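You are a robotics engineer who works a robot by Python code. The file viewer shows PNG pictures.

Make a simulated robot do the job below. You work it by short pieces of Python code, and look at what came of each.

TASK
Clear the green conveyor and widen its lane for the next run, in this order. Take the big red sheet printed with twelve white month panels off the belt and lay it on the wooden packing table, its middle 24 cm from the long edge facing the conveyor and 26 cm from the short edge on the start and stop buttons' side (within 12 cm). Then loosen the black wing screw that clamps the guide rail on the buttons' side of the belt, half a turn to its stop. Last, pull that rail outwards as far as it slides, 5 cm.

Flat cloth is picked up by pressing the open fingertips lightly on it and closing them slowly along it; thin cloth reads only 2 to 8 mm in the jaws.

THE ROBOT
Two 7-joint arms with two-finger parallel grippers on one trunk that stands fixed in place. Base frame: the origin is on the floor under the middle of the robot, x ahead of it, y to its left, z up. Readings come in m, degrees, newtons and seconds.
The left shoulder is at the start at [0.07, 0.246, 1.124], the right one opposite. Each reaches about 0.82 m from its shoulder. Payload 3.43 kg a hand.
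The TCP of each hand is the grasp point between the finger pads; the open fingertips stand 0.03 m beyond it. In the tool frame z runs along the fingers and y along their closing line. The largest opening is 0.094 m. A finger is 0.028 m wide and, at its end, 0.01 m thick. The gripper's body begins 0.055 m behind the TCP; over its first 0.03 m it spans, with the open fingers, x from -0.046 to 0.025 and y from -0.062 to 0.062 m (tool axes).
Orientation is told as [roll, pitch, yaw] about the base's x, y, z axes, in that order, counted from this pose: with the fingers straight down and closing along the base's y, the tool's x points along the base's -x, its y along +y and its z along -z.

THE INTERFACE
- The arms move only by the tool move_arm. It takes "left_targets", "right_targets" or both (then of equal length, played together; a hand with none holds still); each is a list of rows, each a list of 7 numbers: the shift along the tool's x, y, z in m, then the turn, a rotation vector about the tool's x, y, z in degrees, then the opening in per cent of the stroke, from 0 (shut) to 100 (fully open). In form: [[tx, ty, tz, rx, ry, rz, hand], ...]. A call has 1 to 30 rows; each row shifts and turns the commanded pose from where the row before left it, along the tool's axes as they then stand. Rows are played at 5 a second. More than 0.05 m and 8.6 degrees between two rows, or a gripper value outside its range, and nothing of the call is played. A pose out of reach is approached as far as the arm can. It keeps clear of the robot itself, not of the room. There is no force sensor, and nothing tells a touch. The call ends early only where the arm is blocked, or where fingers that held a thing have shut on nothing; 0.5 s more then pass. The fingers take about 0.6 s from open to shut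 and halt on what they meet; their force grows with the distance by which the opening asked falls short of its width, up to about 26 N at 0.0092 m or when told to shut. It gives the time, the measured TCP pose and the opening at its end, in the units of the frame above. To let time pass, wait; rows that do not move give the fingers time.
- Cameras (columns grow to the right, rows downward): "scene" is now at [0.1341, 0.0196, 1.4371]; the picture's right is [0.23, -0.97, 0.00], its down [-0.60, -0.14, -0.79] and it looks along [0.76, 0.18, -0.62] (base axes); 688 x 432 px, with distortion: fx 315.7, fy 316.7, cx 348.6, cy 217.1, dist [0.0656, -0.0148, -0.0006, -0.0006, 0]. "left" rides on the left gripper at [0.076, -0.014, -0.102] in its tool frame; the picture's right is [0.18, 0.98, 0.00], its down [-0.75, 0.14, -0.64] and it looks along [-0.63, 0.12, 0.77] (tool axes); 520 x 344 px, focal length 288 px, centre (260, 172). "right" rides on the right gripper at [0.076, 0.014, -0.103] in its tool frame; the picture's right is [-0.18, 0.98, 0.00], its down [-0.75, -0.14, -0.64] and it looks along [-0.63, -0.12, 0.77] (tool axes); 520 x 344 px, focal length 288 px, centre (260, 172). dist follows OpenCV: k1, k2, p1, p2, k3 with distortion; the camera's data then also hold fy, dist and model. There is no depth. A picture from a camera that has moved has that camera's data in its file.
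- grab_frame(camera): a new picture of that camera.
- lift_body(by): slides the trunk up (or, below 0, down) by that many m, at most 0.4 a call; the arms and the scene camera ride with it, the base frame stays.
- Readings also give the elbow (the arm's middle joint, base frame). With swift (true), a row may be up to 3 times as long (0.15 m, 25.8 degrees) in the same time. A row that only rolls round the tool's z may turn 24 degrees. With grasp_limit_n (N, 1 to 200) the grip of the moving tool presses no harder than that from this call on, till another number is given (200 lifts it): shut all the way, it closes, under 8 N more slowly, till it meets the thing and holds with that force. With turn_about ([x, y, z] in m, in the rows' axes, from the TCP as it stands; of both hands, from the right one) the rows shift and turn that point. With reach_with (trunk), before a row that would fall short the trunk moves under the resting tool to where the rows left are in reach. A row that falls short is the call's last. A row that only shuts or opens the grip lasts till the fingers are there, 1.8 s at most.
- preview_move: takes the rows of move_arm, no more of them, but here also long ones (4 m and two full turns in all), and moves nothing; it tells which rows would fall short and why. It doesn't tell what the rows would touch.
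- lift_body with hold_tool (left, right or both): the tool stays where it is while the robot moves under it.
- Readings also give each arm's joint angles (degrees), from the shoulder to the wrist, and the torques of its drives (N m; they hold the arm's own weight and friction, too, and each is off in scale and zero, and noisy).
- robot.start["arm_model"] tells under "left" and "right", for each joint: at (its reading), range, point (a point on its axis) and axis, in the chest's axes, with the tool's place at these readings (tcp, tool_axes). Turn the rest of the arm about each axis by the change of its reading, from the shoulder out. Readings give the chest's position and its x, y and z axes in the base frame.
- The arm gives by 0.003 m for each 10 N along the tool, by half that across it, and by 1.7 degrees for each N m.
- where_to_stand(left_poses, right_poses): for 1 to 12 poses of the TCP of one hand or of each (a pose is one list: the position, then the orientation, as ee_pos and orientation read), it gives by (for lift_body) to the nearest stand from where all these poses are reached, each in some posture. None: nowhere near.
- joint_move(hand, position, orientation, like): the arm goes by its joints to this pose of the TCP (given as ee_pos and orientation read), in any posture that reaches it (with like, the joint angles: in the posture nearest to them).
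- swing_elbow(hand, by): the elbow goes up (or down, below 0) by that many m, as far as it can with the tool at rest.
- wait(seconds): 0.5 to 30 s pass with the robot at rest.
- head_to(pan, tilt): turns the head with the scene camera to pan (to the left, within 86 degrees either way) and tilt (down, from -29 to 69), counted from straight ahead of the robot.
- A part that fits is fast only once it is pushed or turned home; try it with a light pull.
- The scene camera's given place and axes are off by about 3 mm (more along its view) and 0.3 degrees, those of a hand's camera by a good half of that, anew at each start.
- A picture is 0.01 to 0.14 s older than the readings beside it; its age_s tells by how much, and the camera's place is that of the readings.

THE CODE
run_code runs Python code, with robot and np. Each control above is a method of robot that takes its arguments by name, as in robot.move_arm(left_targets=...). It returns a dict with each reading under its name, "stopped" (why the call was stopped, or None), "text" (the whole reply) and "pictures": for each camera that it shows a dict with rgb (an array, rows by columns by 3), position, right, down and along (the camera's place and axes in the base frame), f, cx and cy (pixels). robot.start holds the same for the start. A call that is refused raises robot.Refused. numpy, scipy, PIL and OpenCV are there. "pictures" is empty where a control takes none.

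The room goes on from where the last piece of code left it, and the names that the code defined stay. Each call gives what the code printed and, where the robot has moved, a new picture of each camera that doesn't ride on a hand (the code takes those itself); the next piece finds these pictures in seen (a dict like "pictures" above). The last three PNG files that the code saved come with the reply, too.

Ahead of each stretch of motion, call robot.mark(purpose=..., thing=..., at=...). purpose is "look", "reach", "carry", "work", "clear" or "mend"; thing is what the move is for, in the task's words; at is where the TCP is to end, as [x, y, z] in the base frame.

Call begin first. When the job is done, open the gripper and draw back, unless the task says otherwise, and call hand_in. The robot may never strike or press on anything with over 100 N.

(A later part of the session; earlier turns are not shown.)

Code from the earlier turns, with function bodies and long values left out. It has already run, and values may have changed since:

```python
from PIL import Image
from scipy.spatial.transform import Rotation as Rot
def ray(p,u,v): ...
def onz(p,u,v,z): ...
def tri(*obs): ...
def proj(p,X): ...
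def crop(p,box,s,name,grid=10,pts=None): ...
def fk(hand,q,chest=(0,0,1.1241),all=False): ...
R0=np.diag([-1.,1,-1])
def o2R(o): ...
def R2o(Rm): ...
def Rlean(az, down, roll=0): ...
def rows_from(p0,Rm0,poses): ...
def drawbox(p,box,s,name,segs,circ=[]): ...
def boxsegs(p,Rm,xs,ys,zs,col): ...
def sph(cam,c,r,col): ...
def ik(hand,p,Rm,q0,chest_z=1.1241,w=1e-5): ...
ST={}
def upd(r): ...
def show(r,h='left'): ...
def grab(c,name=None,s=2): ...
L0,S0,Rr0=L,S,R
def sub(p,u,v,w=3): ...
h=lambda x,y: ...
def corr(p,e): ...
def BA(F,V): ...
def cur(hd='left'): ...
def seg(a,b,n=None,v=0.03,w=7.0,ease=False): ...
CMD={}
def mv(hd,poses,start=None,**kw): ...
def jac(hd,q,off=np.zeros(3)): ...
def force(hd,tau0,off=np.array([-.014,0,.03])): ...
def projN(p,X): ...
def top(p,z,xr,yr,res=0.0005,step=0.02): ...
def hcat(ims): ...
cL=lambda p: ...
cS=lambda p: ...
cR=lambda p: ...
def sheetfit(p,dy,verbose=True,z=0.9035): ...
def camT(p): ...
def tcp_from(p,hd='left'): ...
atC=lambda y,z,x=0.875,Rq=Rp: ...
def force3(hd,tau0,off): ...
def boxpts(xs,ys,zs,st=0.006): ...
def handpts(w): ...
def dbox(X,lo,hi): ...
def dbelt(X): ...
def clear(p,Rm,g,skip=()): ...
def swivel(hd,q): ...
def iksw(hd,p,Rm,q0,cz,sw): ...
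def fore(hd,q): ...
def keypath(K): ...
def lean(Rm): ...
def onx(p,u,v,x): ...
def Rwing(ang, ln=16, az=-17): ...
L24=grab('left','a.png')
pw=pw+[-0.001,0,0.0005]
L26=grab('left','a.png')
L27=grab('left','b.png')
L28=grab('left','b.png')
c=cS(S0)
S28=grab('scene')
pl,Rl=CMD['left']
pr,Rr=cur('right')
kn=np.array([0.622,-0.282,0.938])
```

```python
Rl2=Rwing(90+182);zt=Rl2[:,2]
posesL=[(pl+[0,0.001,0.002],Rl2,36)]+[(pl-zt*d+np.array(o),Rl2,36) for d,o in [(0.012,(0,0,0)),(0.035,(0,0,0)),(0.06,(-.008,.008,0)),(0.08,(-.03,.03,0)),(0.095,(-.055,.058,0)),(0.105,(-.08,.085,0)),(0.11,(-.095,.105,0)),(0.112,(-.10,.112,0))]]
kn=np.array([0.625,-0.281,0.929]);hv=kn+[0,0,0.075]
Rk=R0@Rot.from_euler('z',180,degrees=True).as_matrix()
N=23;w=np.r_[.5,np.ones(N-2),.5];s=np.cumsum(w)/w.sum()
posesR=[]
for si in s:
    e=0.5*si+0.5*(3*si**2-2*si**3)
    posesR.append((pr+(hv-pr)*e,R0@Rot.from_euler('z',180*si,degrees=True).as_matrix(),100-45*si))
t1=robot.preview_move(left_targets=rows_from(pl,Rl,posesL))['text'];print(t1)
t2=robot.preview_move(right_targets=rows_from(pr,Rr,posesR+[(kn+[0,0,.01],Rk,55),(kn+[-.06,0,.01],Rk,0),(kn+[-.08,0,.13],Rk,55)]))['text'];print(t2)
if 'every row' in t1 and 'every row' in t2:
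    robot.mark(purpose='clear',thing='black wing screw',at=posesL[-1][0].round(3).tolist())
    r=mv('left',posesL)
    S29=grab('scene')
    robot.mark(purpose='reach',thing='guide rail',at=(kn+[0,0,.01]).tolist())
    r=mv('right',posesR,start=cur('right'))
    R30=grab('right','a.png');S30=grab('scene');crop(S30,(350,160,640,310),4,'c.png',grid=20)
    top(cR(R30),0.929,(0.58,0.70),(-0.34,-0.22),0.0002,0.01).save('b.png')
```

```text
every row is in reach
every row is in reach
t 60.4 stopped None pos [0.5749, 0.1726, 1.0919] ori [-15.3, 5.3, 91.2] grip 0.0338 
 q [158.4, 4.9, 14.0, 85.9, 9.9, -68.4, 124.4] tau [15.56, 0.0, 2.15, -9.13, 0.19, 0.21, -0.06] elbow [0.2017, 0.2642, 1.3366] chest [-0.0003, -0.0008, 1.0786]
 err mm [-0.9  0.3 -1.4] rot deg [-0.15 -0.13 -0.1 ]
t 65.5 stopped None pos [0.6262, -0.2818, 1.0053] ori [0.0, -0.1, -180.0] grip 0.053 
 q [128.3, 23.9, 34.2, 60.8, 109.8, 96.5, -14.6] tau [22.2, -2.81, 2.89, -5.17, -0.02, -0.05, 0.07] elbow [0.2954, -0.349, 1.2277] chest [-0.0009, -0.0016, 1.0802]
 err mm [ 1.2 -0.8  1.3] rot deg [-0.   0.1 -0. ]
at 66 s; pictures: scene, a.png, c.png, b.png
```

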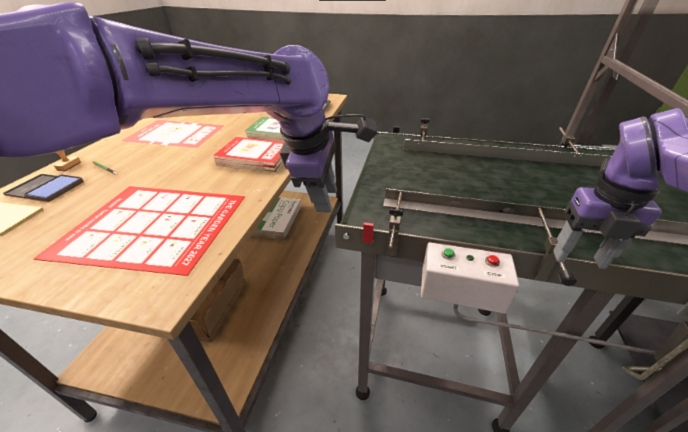

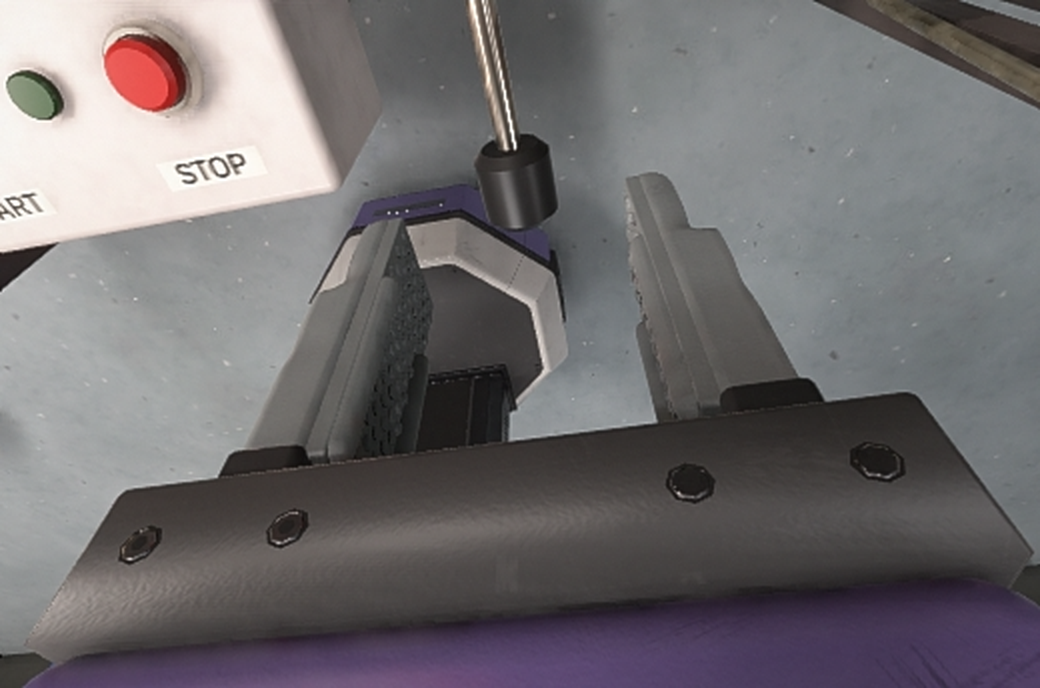

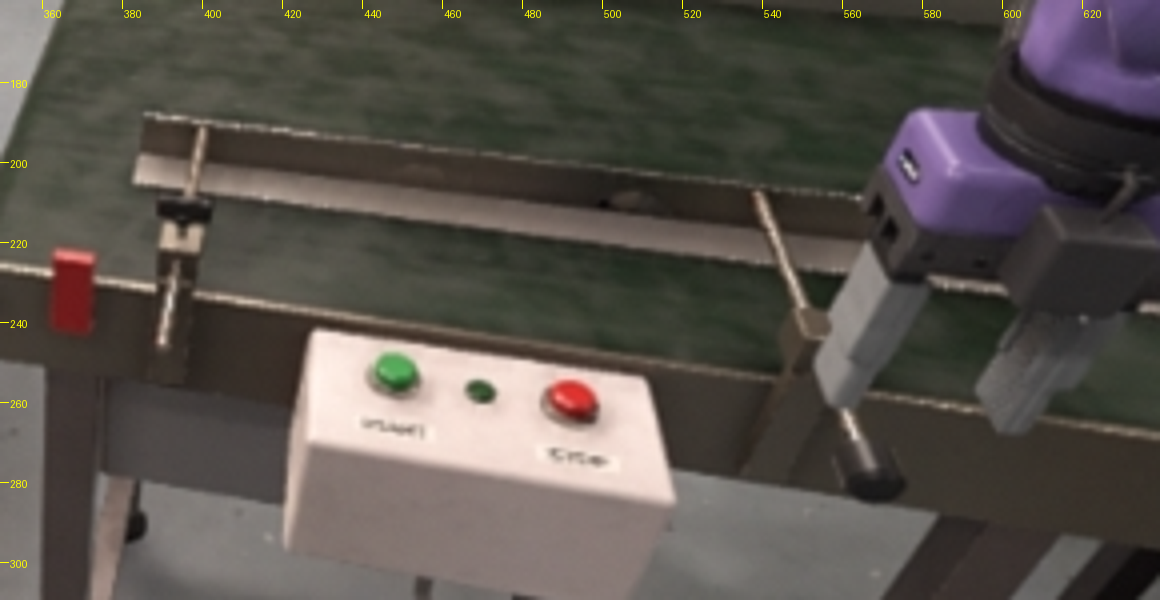

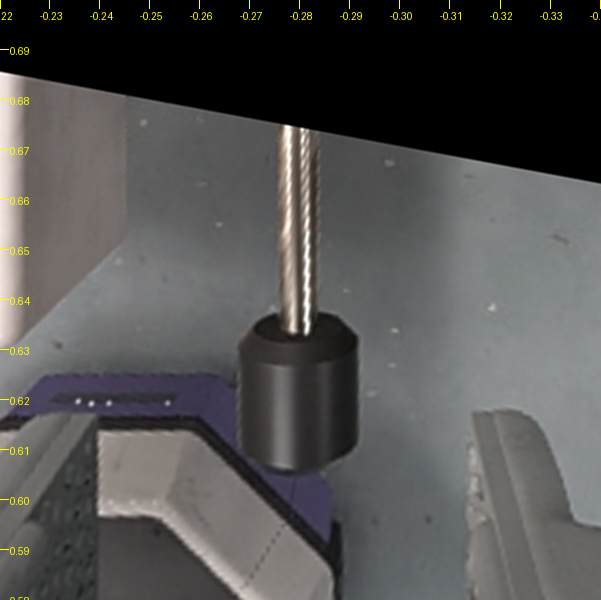

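```python
pk=np.array([0.6225,-0.280,0.938])
p,Rm=CMD['right']
r=mv('right',seg((p,Rm,55),(pk,Rk,45),n=5,ease=True)+[(pk,Rk,0)])
tauK=np.array(r['right_joint torques']);x0=r['right_ee_pos'][0]
R31=grab('right','a.png')
if 0.018<r['right_grip_width']<0.028:
    robot.mark(purpose='work',thing='guide rail',at=(pk-[.053,0,0]).round(4).tolist())
    r=mv('right',seg((pk,Rk,0),(pk-[.053,0,0],Rk,0),n=9,ease=True))
    print('moved',x0-r['right_ee_pos'][0],force3('right',tauK,np.array([0,0,.009])))
    R32=grab('right','b.png');S32=grab('scene')
    hcat([top(cS(p),0.93,(0.54,0.9),(-0.34,0.14),0.0007,0.05) for p in (S30,S32)]).save('c.png')
```

```text
t 67.4 stopped None pos [0.6225, -0.2805, 0.9395] ori [0.0, -0.1, -180.0] grip 0.0236 
 q [124.2, 25.3, 33.4, 65.6, 111.6, 86.4, -8.4] tau [22.06, -1.42, 2.02, -4.04, -0.21, -0.01, 0.03] elbow [0.3078, -0.3548, 1.21] chest [-0.0002, 0.0008, 1.0788]
 err mm [ 0.  -0.5  1.5] rot deg [-0.   0.1 -0. ]
t 69.6 stopped None pos [0.5731, -0.2803, 0.9399] ori [0.2, 0.3, 180.1] grip 0.0233 
 q [133.5, 32.6, 31.4, 83.9, 108.5, 80.9, 1.0] tau [18.04, -1.81, 1.64, -1.2, 0.3, 1.43, -0.11] elbow [0.2692, -0.3874, 1.2344] chest [0.0021, 0.001, 1.0788]
 err mm [ 3.6 -0.3  1.9] rot deg [-0.2 -0.3  0.1]
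moved 0.0494 [ 7.5 -0.7  2.8]
at 70 s; pictures: scene, a.png, b.png, c.png
```

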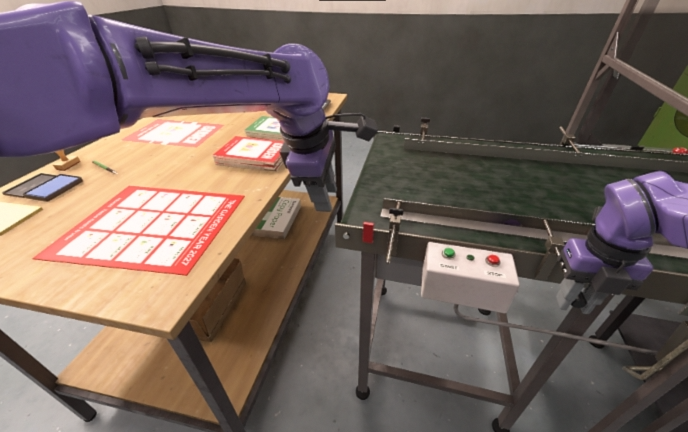

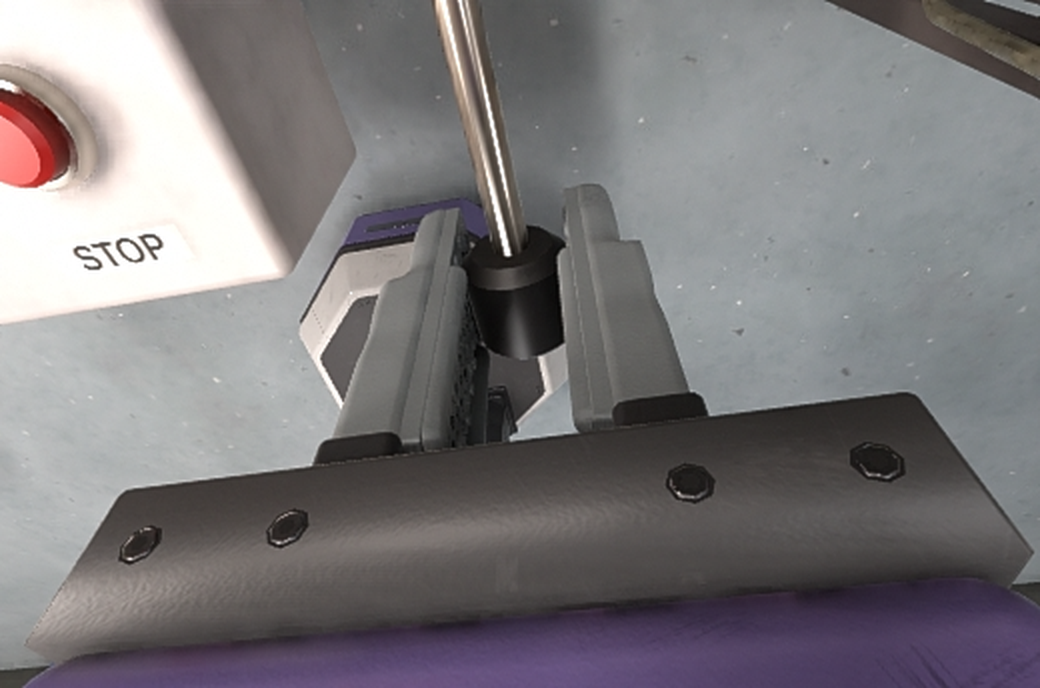

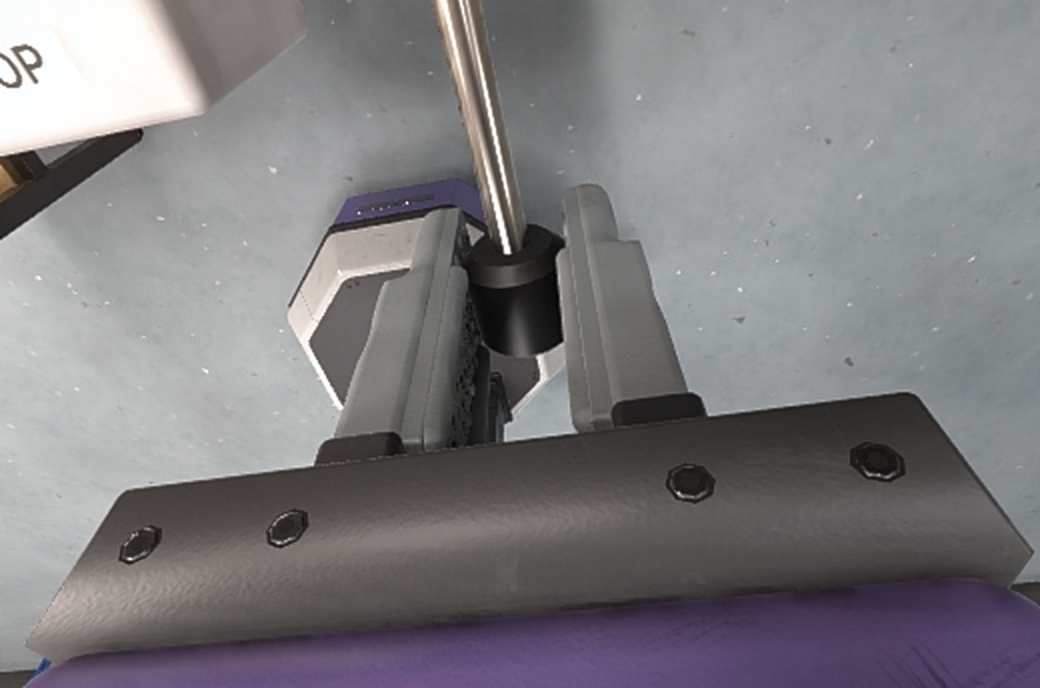

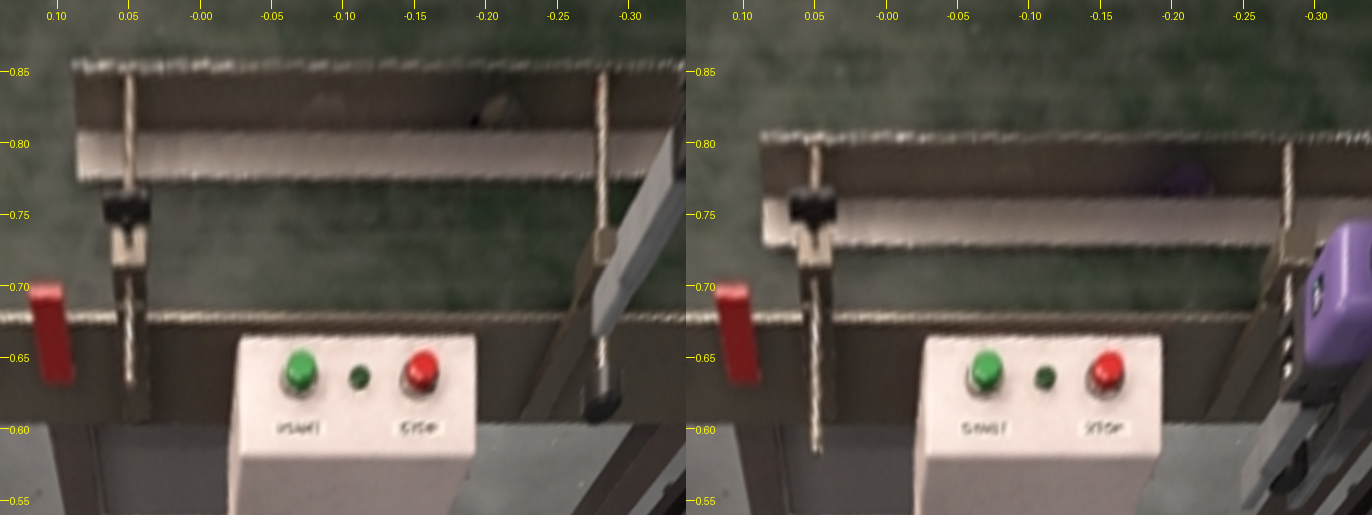

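```python
r=mv('right',[(pk-[.055,0,0],Rk,0),(pk-[.0575,0,0],Rk,0)])
print('moved',x0-r['right_ee_pos'][0],force3('right',tauK,np.array([0,0,.009])))
R33=grab('right','b.png');print([tcp_from(p,'right')[0].round(4) for p in (R31,R32,R33)])
```

```text
t 70.4 stopped None pos [0.5721, -0.2794, 0.9405] ori [0.0, 0.4, -180.1] grip 0.0233 
 q [134.0, 33.1, 31.3, 84.7, 108.3, 80.7, 1.3] tau [14.93, -1.85, 1.53, 1.4, 0.76, 2.53, -0.09] elbow [0.267, -0.3914, 1.2375] chest [0.0028, -0.0001, 1.0792]
 err mm [7.1 0.6 2.5] rot deg [-0.  -0.4 -0.1]
moved 0.0504 [13.4 -1.9  5.5]
[array([ 0.6255, -0.2807,  0.9407]), array([ 0.5738, -0.2813,  0.9414]), array([ 0.5748, -0.2799,  0.9416])]
at 70 s; pictures: scene, b.png
```

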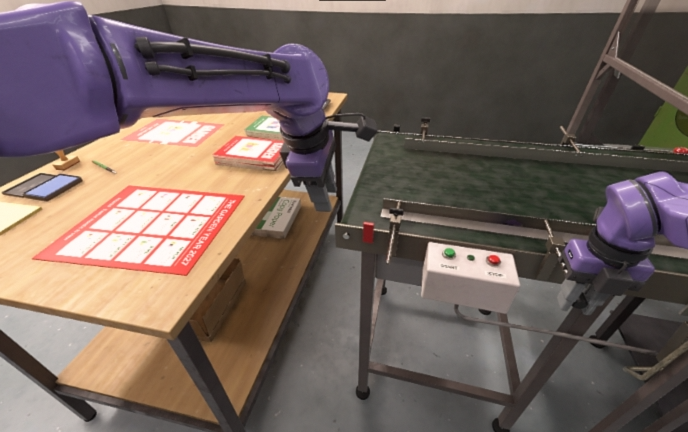

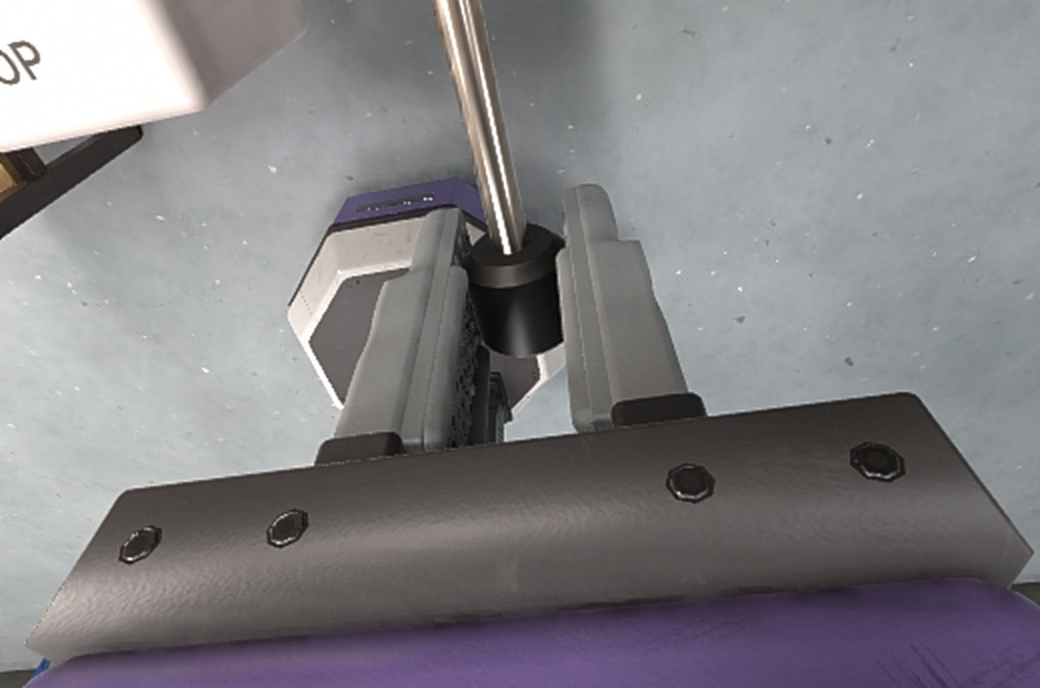

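```python
p,Rm=CMD['right'];b=pk-[.055,0,0]
posesR=[(b,Rk,60)]+[(b+np.array(o),Rk,100) for o in [(-.002,0,.012),(-.008,0,.038),(-.02,0,.068),(-.036,0,.097),(-.05,0,.12),(-.056,0,.13)]]
rows=rows_from(p,Rm,posesR);rl=[[0,0,0,0,0,0,100]]*len(rows)
t=robot.preview_move(right_targets=rows,left_targets=rl)['text'];print(t)
if 'every row' in t:
    robot.mark(purpose='clear',thing='guide rail',at=posesR[-1][0].round(3).tolist())
    r=robot.move_arm(right_targets=rows,left_targets=rl);show(r,'right');show(r,'left')
    S34=grab('scene');L34=grab('left')
    hcat([top(cS(p),0.93,(0.52,0.9),(-0.34,0.14),0.0007,0.05) for p in (S0,S34)]).save('c.png')
    hcat([top(cS(p),0.88,(0.34,1.3),(0.36,1.1),0.0011,0.1) for p in (S0,S34)]).save('b.png')
    Image.fromarray(S34['rgb']).resize((1376,864),Image.LANCZOS).save('a.png')
```

```text
every row is in reach
t 72.3 stopped None pos [0.513, -0.2803, 1.0693] ori [0.0, -0.1, 180.0] grip 0.0936 
 q [154.1, 35.0, 28.7, 91.8, 108.2, 97.2, -4.8] tau [16.87, -4.36, 3.52, -6.04, 0.03, 0.13, 0.02] elbow [0.201, -0.3995, 1.2875] chest [0.0008, -0.0007, 1.0802]
t 72.3 stopped None pos [0.5758, 0.1736, 1.0913] ori [-15.0, 5.3, 91.3] grip 0.0941 
 q [158.2, 4.8, 14.0, 85.6, 10.1, -68.6, 124.5] tau [15.8, -0.67, 2.1, -9.16, 0.15, 0.24, -0.12] elbow [0.1997, 0.2599, 1.3389] chest [0.0008, -0.0007, 1.0802]
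at 72 s; pictures: scene, c.png, b.png, a.png
```

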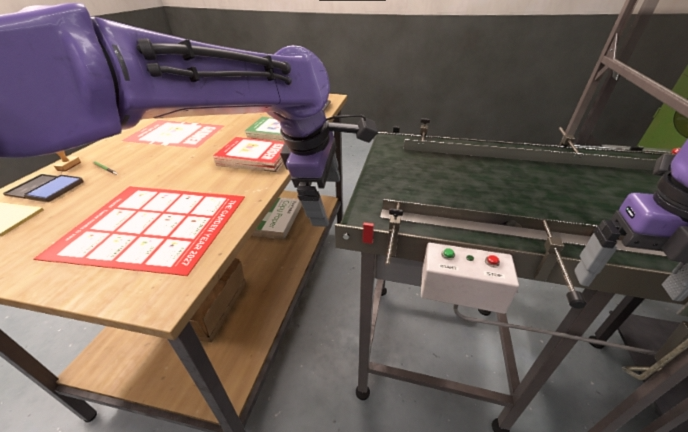

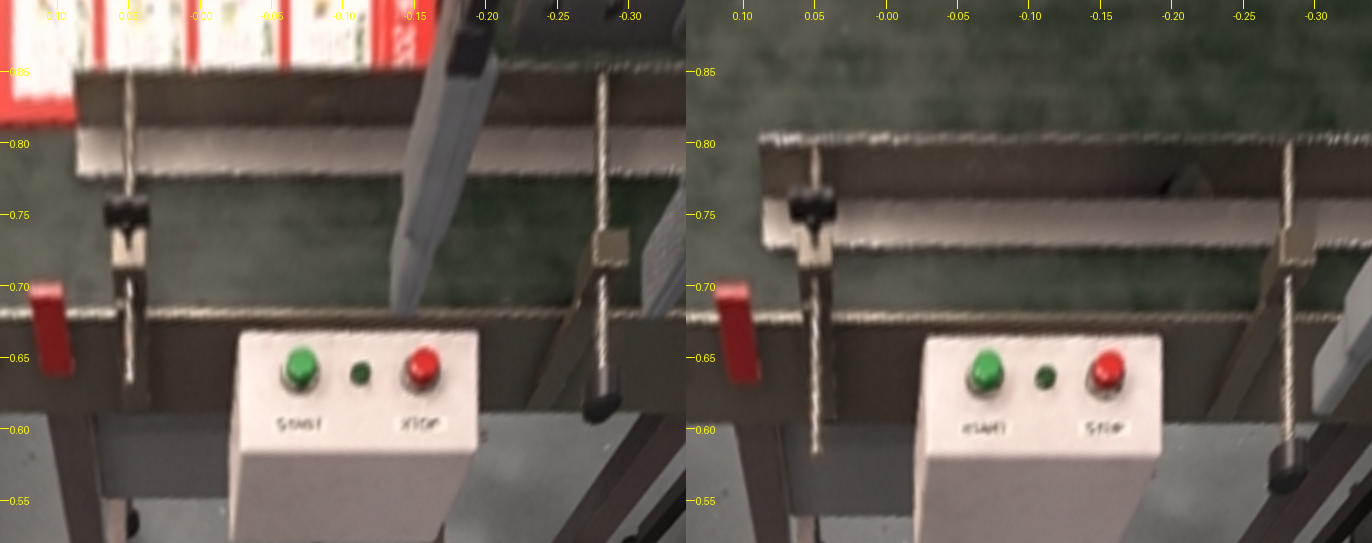

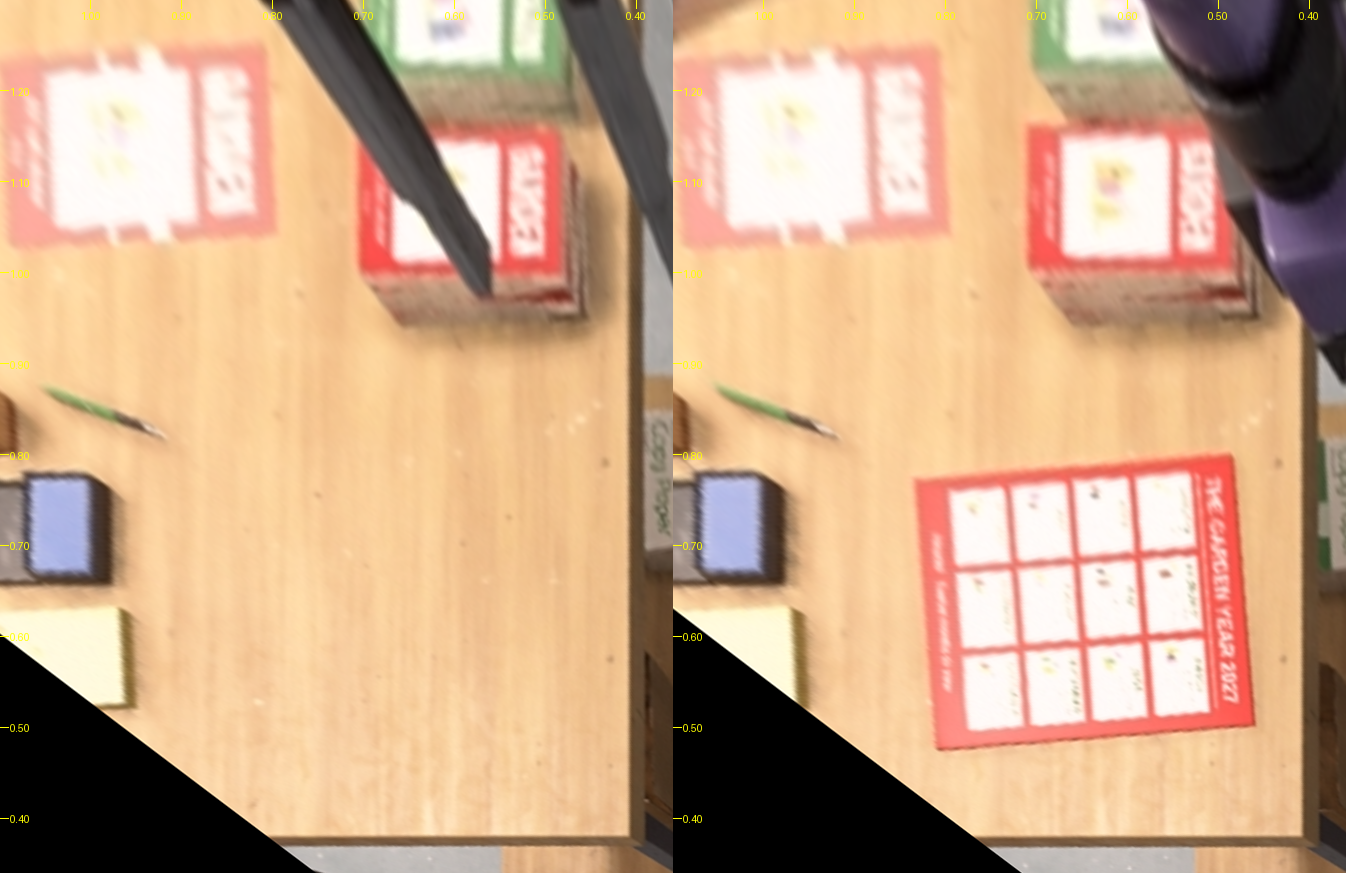

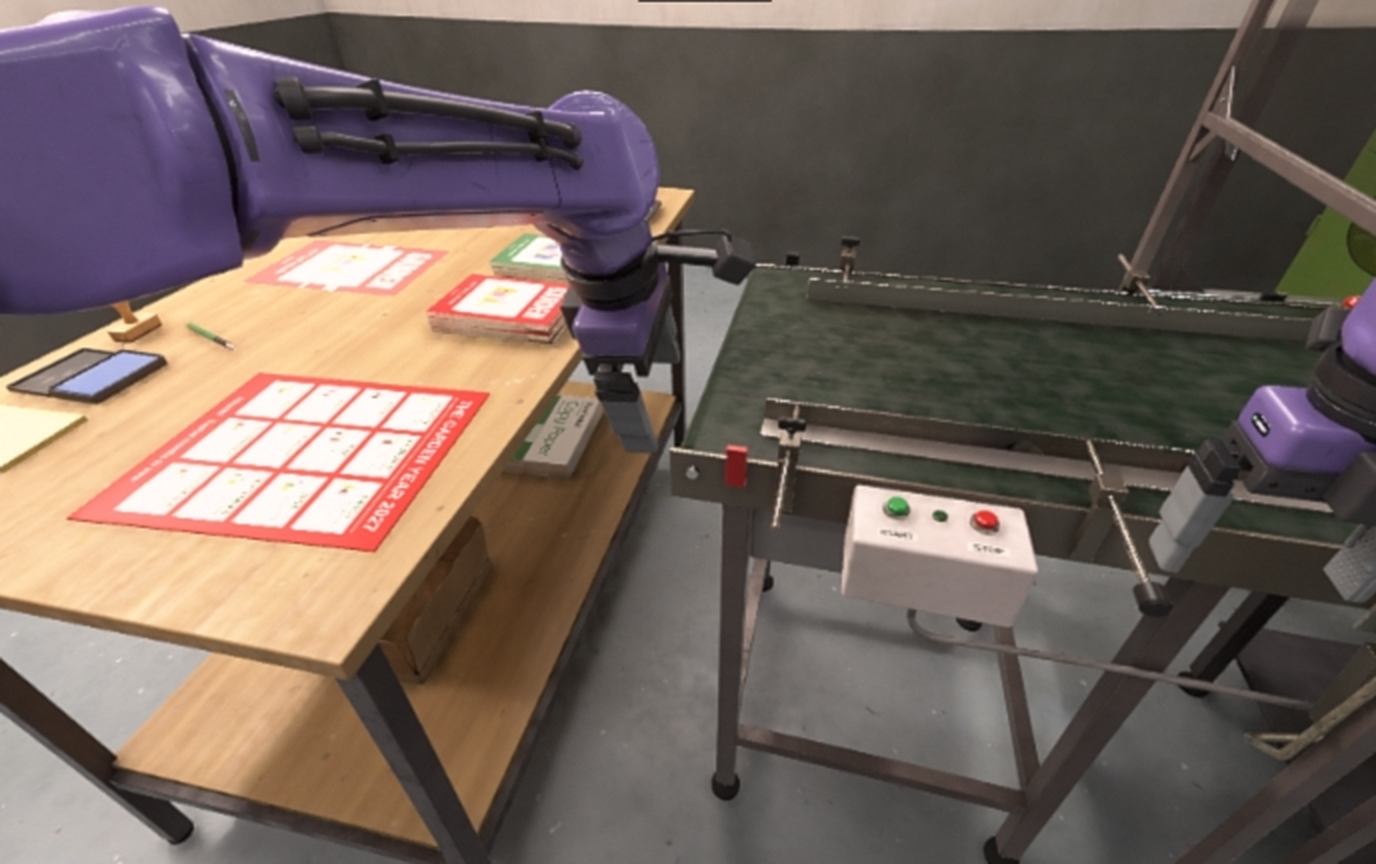

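Request:
hand_in()

```text
Handed in.
```

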